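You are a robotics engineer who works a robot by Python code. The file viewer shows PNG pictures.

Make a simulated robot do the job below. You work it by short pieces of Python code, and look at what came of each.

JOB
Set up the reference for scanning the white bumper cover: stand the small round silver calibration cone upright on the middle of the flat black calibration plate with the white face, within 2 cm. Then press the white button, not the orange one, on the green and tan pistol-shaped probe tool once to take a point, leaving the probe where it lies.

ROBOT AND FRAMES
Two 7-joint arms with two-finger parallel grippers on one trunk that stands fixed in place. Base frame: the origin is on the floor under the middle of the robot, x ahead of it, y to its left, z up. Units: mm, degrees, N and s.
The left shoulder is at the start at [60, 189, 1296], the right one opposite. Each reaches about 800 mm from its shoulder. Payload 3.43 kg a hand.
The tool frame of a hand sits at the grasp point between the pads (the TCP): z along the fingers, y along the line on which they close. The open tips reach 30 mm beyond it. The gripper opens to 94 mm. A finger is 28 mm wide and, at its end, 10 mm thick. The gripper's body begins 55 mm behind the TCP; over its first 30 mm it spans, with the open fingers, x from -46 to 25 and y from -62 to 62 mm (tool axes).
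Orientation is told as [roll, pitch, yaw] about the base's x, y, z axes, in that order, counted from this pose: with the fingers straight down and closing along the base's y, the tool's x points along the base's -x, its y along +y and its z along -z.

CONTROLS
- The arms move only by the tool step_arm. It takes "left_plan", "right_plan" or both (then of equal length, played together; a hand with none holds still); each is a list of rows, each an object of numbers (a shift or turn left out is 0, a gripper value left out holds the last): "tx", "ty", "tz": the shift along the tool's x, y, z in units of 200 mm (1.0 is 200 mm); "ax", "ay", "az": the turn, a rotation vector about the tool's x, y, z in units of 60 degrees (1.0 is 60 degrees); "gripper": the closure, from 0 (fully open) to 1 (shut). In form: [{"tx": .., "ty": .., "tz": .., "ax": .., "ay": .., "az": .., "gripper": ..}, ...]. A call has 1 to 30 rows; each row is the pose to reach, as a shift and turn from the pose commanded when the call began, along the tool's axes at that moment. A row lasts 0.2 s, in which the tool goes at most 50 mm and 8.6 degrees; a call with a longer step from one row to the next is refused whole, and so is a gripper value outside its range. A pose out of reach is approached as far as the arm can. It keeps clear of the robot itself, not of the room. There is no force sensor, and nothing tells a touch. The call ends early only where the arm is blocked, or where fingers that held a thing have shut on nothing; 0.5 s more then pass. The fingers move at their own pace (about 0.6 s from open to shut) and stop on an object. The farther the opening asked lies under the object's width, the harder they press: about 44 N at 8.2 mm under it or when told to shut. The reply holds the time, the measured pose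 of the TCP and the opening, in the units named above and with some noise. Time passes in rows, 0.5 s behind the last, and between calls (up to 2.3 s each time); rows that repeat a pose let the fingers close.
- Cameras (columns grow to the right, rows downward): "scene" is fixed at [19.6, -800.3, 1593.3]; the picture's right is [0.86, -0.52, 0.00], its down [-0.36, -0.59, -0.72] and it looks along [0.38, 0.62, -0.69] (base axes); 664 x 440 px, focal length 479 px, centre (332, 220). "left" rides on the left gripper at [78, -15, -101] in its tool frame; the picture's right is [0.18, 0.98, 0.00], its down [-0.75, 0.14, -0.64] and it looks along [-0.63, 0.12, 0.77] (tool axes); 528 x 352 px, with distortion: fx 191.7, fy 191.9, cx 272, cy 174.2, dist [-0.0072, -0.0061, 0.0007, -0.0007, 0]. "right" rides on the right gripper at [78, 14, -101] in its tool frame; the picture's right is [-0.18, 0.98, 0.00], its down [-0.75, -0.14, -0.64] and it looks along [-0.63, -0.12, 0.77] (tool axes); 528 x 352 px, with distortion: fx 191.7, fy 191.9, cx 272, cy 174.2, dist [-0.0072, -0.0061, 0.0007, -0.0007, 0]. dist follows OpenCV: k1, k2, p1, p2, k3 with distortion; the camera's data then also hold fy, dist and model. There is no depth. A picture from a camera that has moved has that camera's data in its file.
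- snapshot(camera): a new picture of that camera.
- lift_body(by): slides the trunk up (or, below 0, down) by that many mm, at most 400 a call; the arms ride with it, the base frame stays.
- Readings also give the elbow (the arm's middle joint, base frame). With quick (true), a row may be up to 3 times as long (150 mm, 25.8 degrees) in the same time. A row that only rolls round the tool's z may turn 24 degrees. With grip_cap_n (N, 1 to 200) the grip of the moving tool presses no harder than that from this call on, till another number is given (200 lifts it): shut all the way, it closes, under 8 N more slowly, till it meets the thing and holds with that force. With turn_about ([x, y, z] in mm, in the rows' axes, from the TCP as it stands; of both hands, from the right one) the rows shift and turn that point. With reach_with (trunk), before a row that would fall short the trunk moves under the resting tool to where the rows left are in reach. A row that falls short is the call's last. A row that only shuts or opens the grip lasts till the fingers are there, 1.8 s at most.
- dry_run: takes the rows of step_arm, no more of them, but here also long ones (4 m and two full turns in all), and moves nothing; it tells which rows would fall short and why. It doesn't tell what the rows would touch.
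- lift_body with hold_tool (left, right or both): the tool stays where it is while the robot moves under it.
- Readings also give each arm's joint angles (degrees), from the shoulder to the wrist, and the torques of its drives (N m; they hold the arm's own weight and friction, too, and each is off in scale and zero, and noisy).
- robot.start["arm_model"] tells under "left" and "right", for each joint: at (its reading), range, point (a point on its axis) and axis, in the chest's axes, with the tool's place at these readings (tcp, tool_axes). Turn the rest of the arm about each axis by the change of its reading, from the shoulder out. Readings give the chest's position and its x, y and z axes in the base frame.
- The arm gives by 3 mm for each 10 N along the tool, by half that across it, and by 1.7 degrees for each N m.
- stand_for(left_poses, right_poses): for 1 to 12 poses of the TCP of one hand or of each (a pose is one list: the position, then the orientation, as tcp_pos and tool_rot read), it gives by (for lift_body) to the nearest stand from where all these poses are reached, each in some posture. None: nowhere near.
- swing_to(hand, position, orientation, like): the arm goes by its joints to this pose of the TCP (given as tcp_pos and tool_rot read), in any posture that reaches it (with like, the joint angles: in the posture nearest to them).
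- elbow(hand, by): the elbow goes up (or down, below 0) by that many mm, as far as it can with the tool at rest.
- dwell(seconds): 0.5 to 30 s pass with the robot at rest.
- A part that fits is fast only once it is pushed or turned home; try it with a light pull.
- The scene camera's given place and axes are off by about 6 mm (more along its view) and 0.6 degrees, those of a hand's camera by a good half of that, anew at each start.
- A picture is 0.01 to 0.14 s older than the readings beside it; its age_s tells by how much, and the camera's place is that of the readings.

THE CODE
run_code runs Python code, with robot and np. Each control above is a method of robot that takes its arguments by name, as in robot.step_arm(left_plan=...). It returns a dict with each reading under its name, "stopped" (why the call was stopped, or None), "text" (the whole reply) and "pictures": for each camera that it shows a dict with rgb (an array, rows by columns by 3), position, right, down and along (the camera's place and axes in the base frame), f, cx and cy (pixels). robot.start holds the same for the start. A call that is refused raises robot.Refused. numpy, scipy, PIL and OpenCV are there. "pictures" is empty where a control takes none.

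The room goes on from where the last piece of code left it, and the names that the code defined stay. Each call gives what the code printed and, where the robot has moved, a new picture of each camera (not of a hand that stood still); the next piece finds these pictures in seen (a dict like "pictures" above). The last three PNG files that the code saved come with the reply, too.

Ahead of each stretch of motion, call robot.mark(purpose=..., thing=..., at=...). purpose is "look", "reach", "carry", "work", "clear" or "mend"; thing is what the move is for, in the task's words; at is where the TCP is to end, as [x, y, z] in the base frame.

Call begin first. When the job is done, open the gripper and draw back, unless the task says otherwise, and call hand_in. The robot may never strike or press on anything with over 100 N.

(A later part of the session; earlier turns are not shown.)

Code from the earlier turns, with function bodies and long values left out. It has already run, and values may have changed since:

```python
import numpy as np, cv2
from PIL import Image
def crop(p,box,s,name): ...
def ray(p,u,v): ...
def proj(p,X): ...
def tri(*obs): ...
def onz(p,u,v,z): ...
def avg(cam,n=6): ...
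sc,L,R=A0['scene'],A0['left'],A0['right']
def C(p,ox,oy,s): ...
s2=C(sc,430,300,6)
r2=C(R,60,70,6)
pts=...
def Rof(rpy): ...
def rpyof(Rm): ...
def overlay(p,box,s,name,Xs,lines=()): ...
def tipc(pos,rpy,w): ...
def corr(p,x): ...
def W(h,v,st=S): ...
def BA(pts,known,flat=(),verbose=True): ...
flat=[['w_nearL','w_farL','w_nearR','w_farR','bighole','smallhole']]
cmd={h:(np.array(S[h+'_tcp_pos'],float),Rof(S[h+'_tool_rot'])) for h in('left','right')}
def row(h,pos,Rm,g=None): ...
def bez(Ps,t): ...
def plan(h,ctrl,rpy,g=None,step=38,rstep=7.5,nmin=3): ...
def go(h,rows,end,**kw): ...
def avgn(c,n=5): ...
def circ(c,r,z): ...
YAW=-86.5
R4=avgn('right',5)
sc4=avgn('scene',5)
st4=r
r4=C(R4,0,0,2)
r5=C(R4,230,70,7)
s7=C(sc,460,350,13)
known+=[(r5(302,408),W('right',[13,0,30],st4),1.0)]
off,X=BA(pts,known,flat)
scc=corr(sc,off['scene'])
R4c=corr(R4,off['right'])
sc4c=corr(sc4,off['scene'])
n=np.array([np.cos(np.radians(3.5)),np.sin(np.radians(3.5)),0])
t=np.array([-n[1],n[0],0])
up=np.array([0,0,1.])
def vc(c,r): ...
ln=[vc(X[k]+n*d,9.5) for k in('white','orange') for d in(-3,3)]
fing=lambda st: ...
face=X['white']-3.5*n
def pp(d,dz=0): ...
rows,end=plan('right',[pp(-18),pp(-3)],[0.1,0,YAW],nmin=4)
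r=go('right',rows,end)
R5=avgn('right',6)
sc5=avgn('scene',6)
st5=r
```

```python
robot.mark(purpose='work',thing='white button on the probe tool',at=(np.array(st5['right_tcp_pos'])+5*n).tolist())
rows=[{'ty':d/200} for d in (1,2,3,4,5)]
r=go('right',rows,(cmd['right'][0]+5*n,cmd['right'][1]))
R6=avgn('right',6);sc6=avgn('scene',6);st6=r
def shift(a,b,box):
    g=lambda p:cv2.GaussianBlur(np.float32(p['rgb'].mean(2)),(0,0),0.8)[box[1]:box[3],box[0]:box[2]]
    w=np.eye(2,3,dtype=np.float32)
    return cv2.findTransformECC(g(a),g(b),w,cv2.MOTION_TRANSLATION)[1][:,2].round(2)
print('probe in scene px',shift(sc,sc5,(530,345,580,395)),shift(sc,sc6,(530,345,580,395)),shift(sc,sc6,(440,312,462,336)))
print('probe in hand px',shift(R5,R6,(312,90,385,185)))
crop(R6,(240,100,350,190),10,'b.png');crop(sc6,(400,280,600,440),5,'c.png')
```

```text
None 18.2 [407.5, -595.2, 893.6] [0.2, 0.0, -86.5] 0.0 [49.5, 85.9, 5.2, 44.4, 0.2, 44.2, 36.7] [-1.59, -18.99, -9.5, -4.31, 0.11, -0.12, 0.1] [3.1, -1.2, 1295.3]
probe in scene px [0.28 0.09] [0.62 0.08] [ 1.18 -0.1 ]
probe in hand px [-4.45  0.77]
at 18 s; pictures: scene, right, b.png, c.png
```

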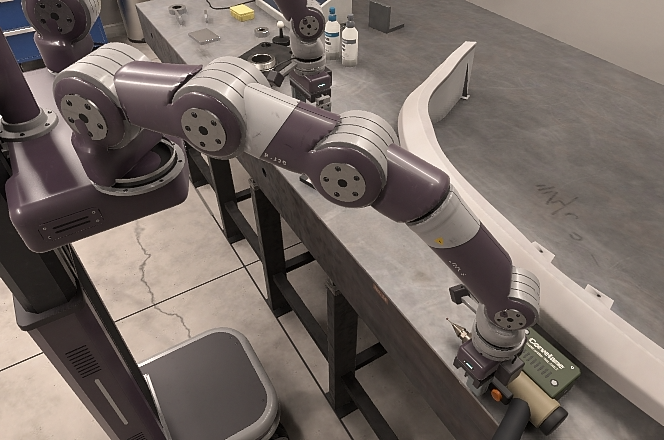

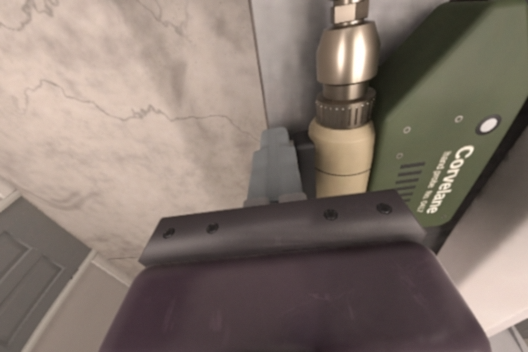

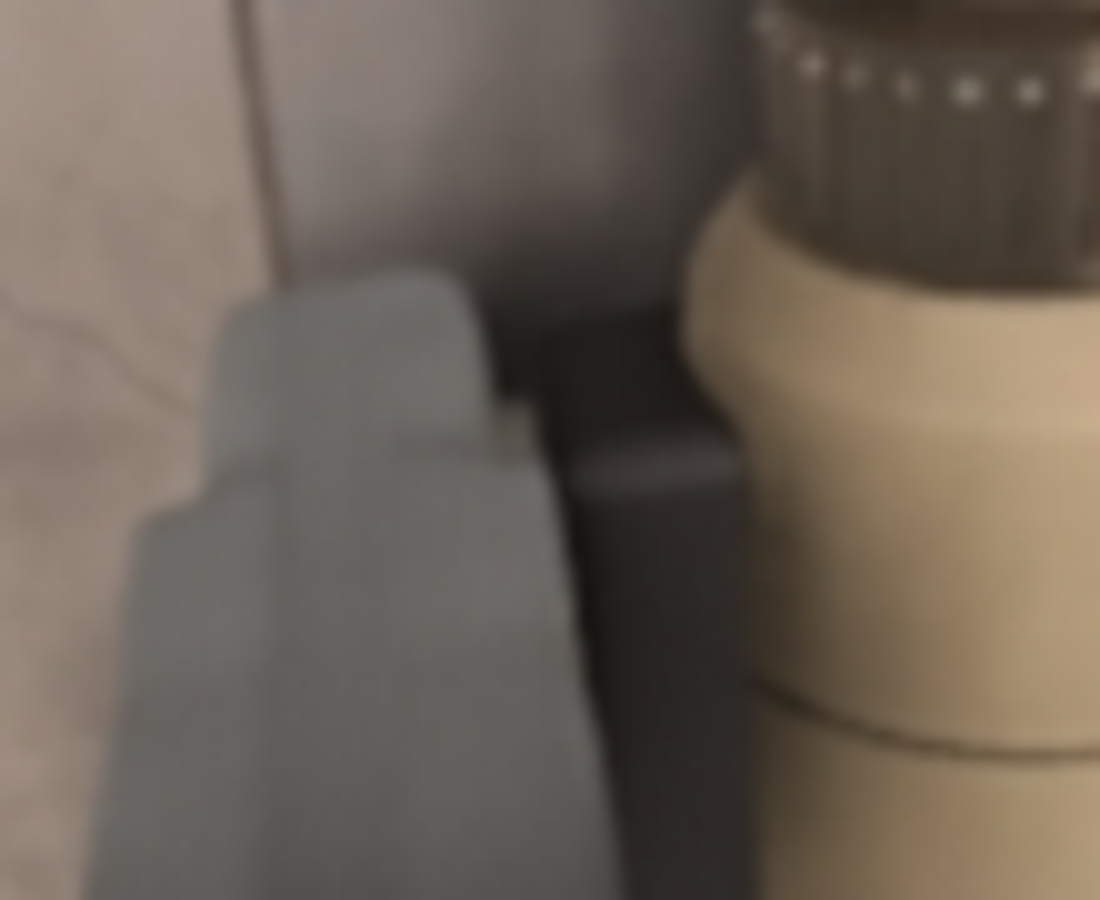

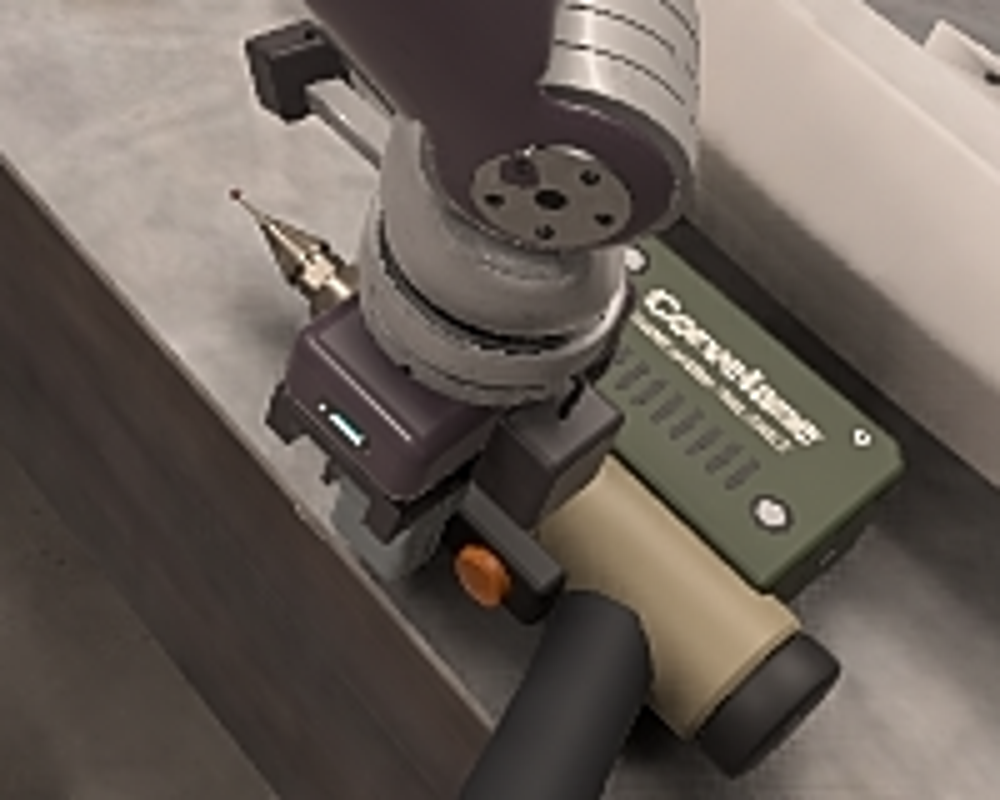

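```python
robot.mark(purpose='work',thing='white button on the probe tool',at=(np.array(st6['right_tcp_pos'])+2.2*n).tolist())
rows=[{'ty':d/200} for d in (1.1,2.2)]
r=go('right',rows,(cmd['right'][0]+2.2*n,cmd['right'][1]))
R7=avgn('right',6);sc7=avgn('scene',6);st7=r
print('probe in scene px',shift(sc6,sc7,(535,350,580,395)),shift(sc6,sc7,(440,312,462,336)),shift(sc6,sc7,(492,388,512,408)))
print('probe in hand px',shift(R6,R7,(308,90,380,185)))
crop(R7,(240,100,350,190),10,'b.png');crop(sc7,(400,280,600,440),5,'c.png')
ims=[np.clip(cv2.resize(p['rgb'][125:170,278:320],None,fx=10,fy=10,interpolation=cv2.INTER_CUBIC)*1.9,0,255) for p in (R5,R6,R7)]
Image.fromarray(np.hstack(ims).astype(np.uint8)).save('a.png')
```

```text
None 18.8 [409.3, -594.4, 892.9] [0.2, 0.0, -86.5] 0.0 [49.4, 86.5, 4.8, 43.7, 0.2, 44.7, 36.8] [-1.75, -18.22, -10.05, -5.17, 0.17, -0.37, 0.11] [2.8, -0.7, 1295.4]
probe in scene px [ 0.69 -0.03] [1.8  1.04] [0.83 0.02]
probe in hand px [-0.73  0.51]
at 19 s; pictures: scene, b.png, c.png, a.png
```

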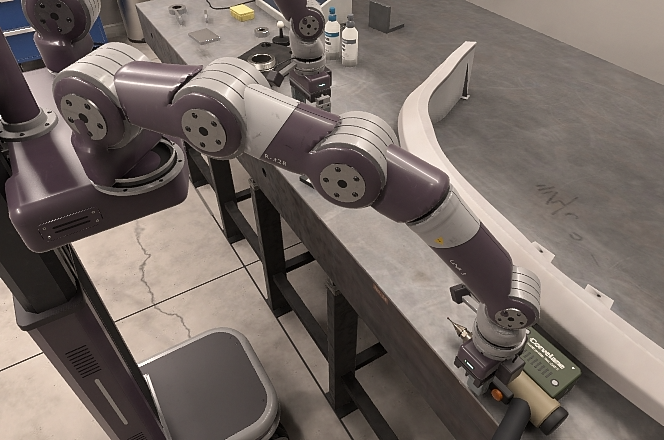

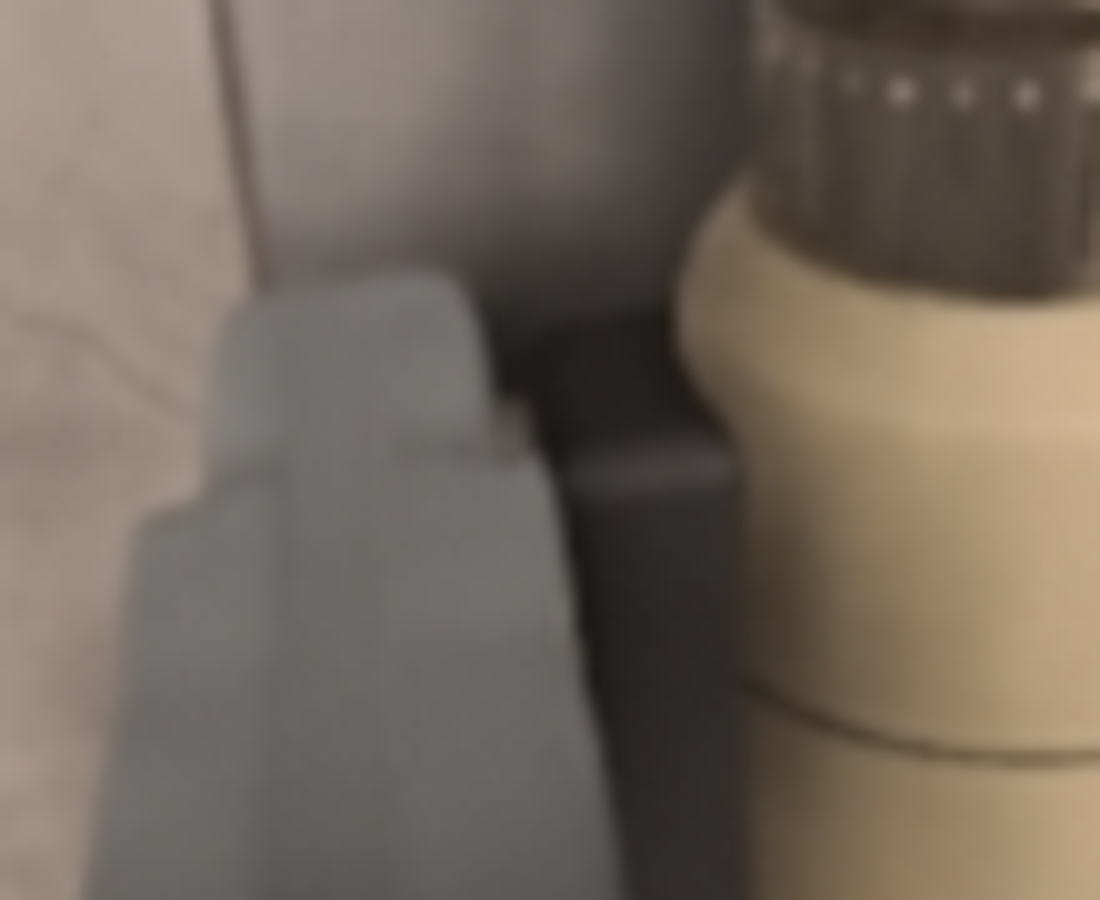

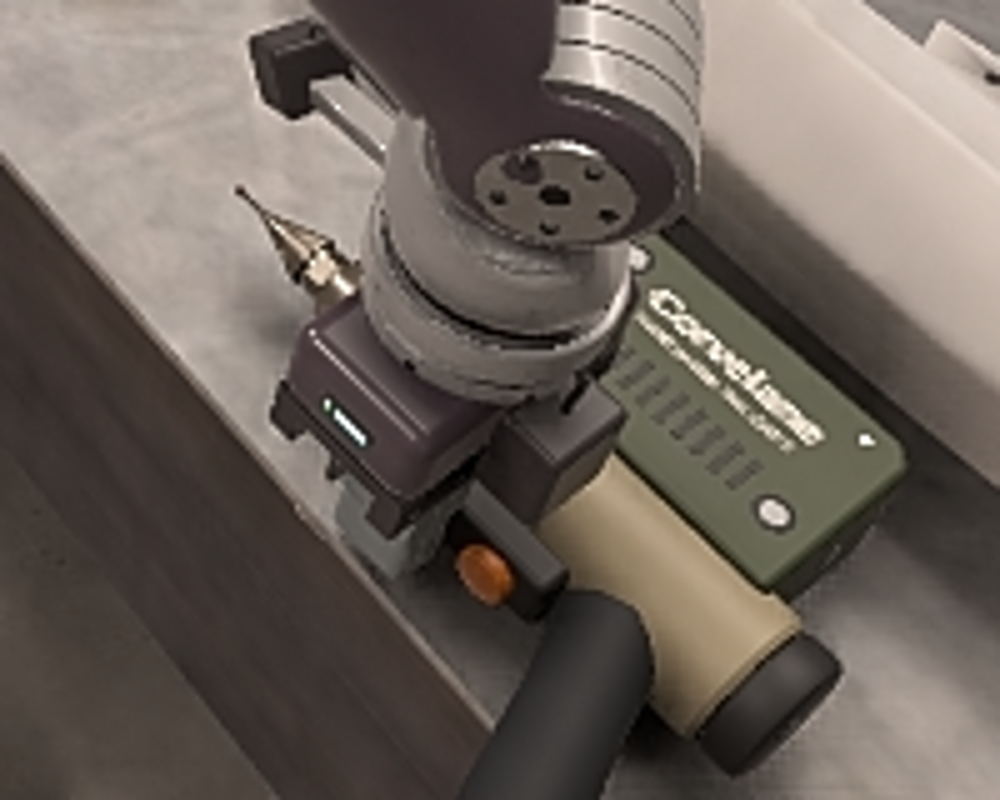

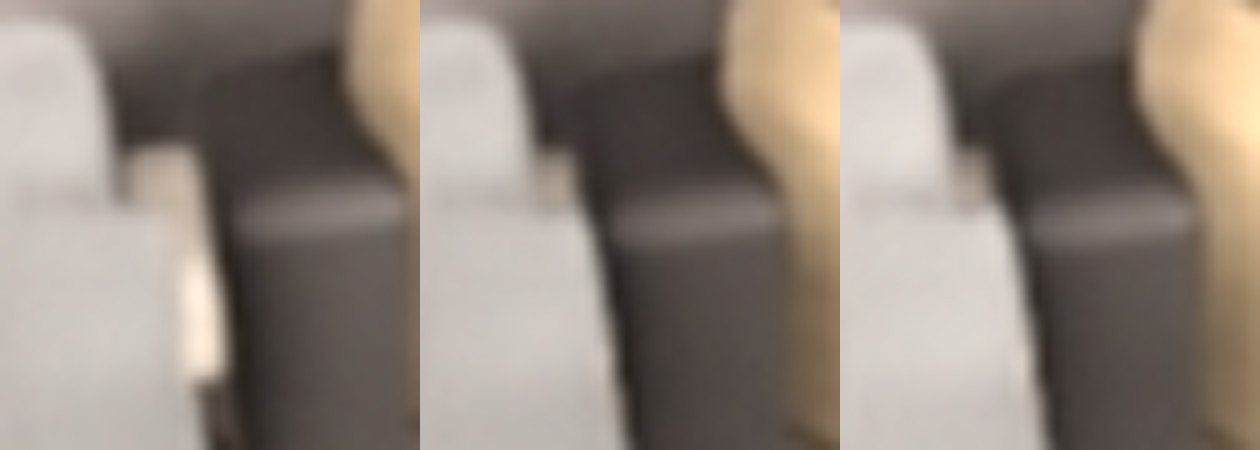

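```python
R5c,R7c=corr(R5,off['right']),corr(R7,off['right'])
# block's upper near corner, from two hand views and the scene
print('block corner',tri((R4c,240+83.5,100+32.5),(R5c,240+61.5,100+47.0),(scc,460+283/13,350+300/13)))
o,d=ray(R7c,240+54.5,100+46.2);Rm=Rof(st7['right_tool_rot']);o=Rm.T@(o-st7['right_tcp_pos']);d=Rm.T@d
print('finger step in tool frame',o+d*(13.5-o[0])/d[0])
print('px per mm',np.linalg.norm(proj(R5c,X['white']+n)-proj(R5c,X['white'])))
print('block shift',shift(R5,R6,(303,128,322,160)),shift(R6,R7,(299,128,318,160)))
np.set_printoptions(linewidth=200)
for p in (R5,R6,R7): print(p['rgb'][141:144,286:302].mean((0,2)).round(0))
Image.fromarray(np.vstack([np.hstack([R4['rgb'],R5['rgb']]),np.hstack([R6['rgb'],R7['rgb']])]).astype(np.uint8)).save('a.png')
```

```text
block corner (array([ 420.4, -588.1,  883.1]), [0.4, 0.2, 0.2])
finger step in tool frame [13.5        12.69884982  0.79647578]
px per mm 1.3047280437166475
block shift [-5.22  0.63] [-0.55  0.18]
[103. 100.  90.  72.  67.  77.  84.  88.  91.  93.  91.  76.  48.  31.  30.  31.]
[102.  99.  91.  80.  76.  77.  73.  53.  32.  25.  26.  29.  31.  32.  32.  33.]
[109. 106.  98.  84.  77.  74.  62.  41.  27.  26.  28.  31.  33.  34.  35.  36.]
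at 19 s; pictures: a.png
```

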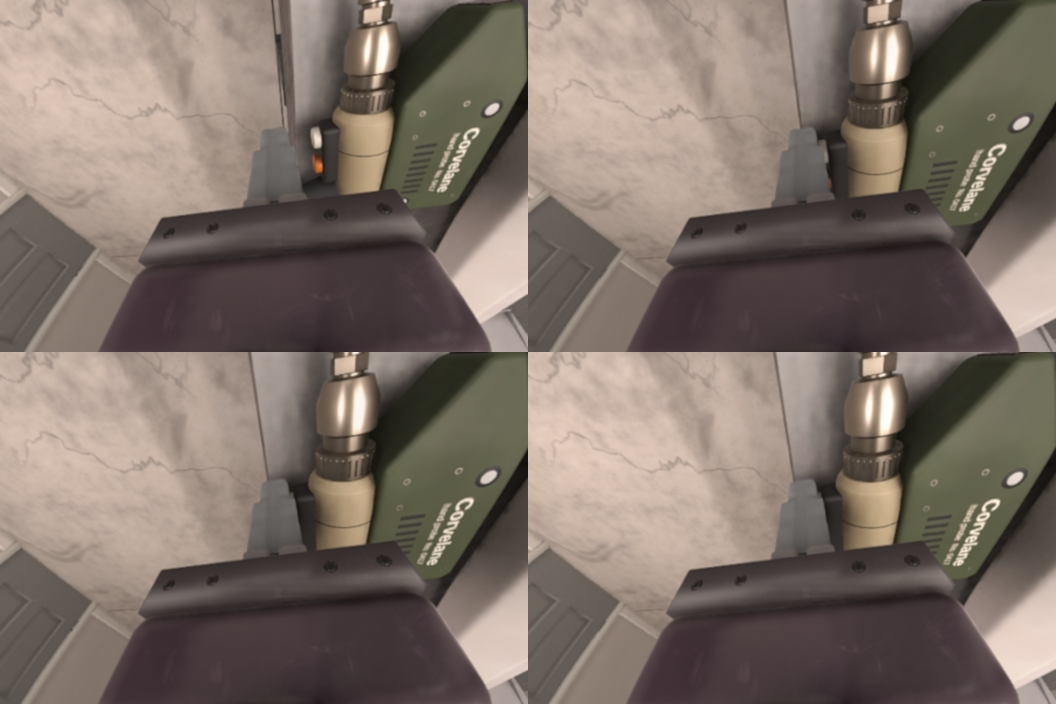

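```python
cmd['right']=(np.array(st7['right_tcp_pos'],float),cmd['right'][1])
p0=cmd['right'][0];pe=[368,-560,1040]
robot.mark(purpose='clear',thing='white button on the probe tool',at=pe)
Rm=cmd['right'][1]
wp=[(p0-6*n,1),(p0-17*n+[0,0,3],1),(p0-27*n+[0,2,22],1),(p0-33*n+[0,8,55],1),([373,-578,985],0.5),([370,-567,1018],0),(pe,0)]
rows=[row('right',p,Rm,g) for p,g in wp]
r=go('right',rows,(np.array(pe,float),Rm))
R8=avgn('right',4);sc8=avgn('scene',4);L8=avgn('left',3)
R8c=corr(R8,off['right'])
overlay(R8c,(220,0,440,180),5,'a.png',[X[k] for k in('white','orange','dot1','dot2')])
overlay(corr(sc8,off['scene']),(400,280,600,440),5,'b.png',[X[k] for k in('white','orange','dot1','dot2','tip')])
pc=np.mean([X[k] for k in flat[0][:4]],0)
overlay(corr(L8,off['left']),(160,50,310,150),7,'c.png',[],[circ(pc,15.7,pc[2]),circ(pc,15.7,pc[2]+32.5)])
```

```text
None 20.7 [367.5, -560.5, 1036.6] [0.3, -0.2, -86.3] 93.9 [50.5, 50.5, 14.8, 75.5, 0.4, 38.8, 35.5] [-1.1, -15.74, -9.14, -4.34, -0.1, 0.09, 0.11] [3.0, -0.6, 1295.3]
at 21 s; pictures: scene, right, a.png, b.png, c.png
```

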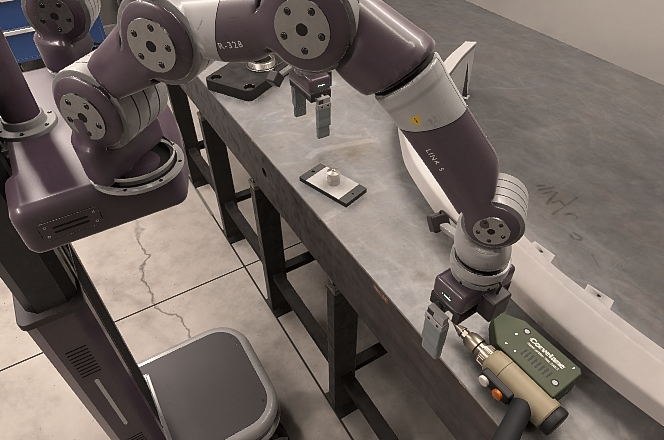

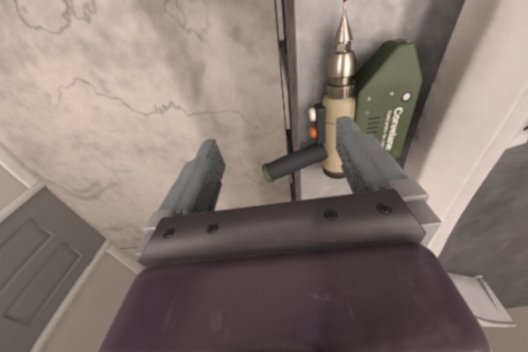

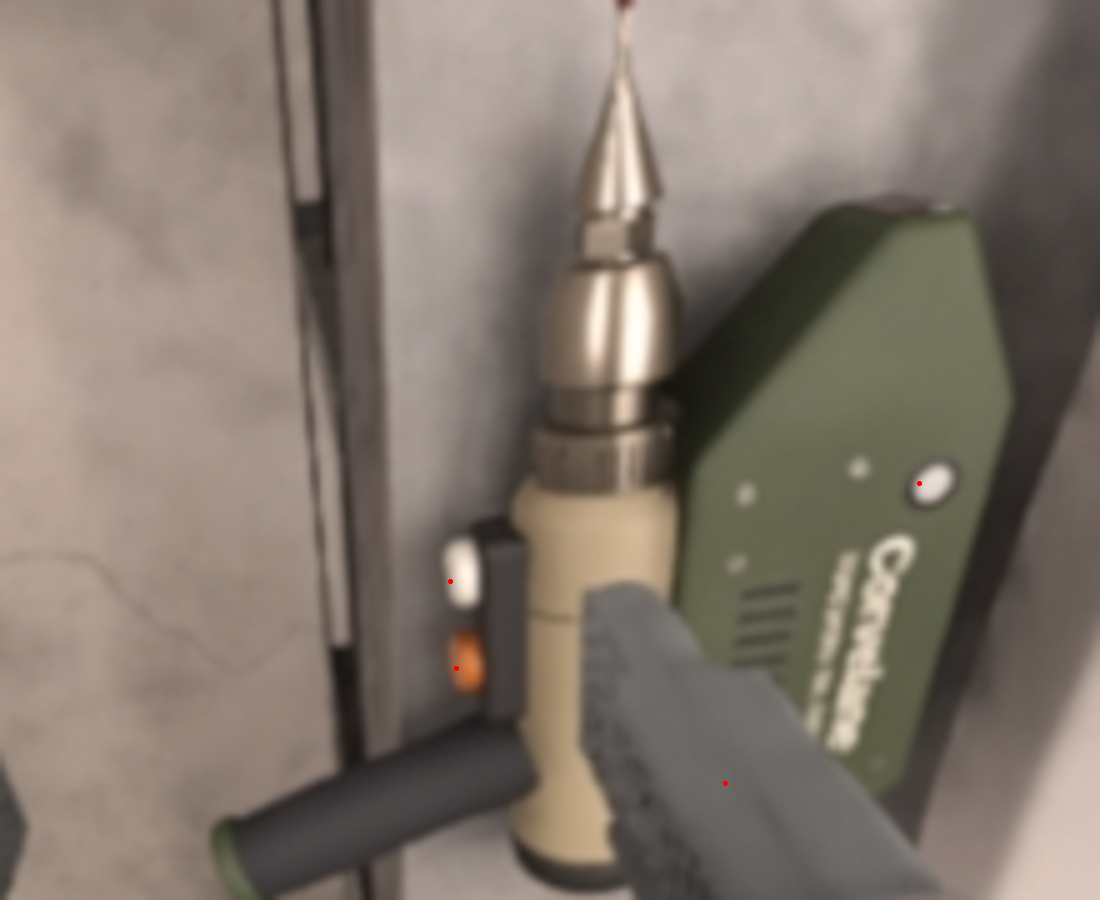

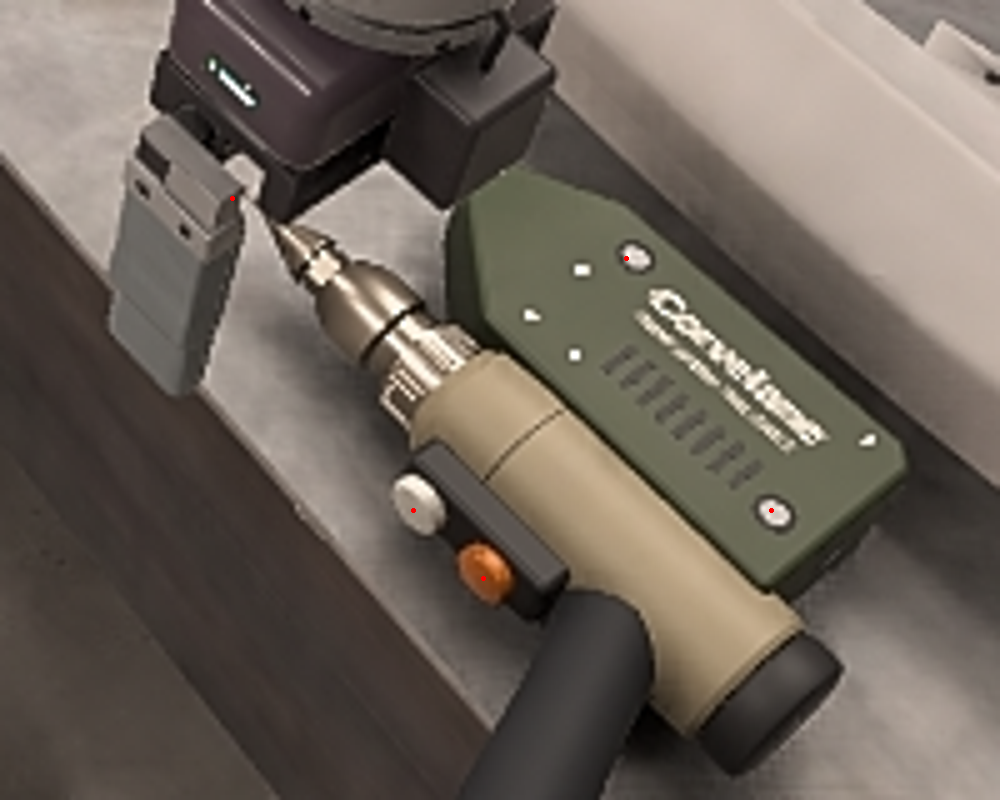

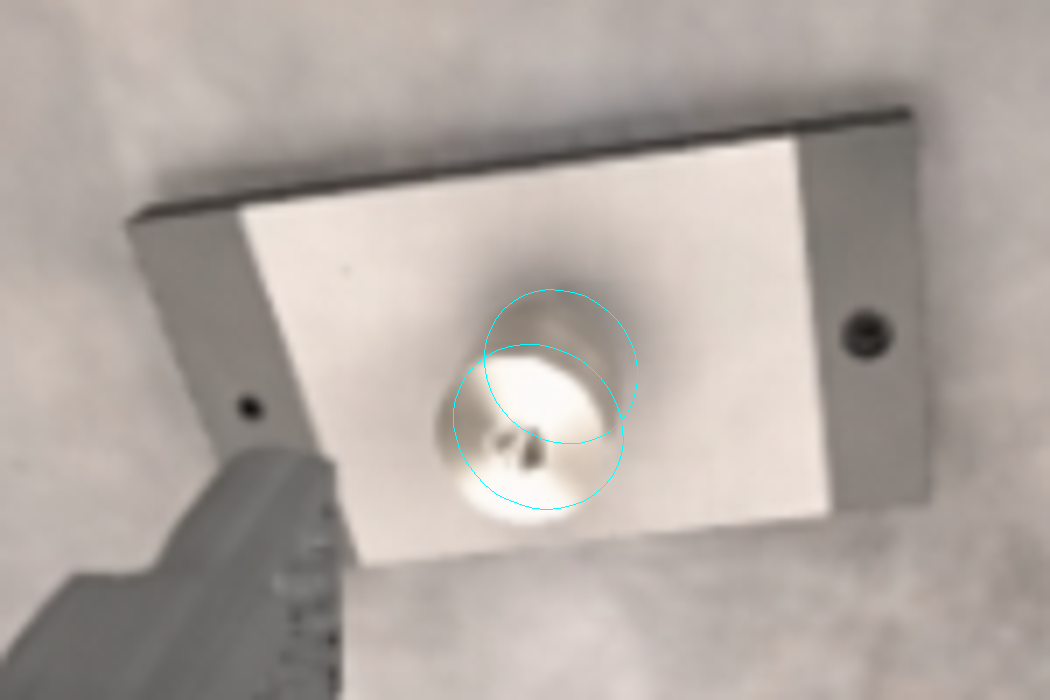

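Request:
hand_in()

```text
Handed in.
```

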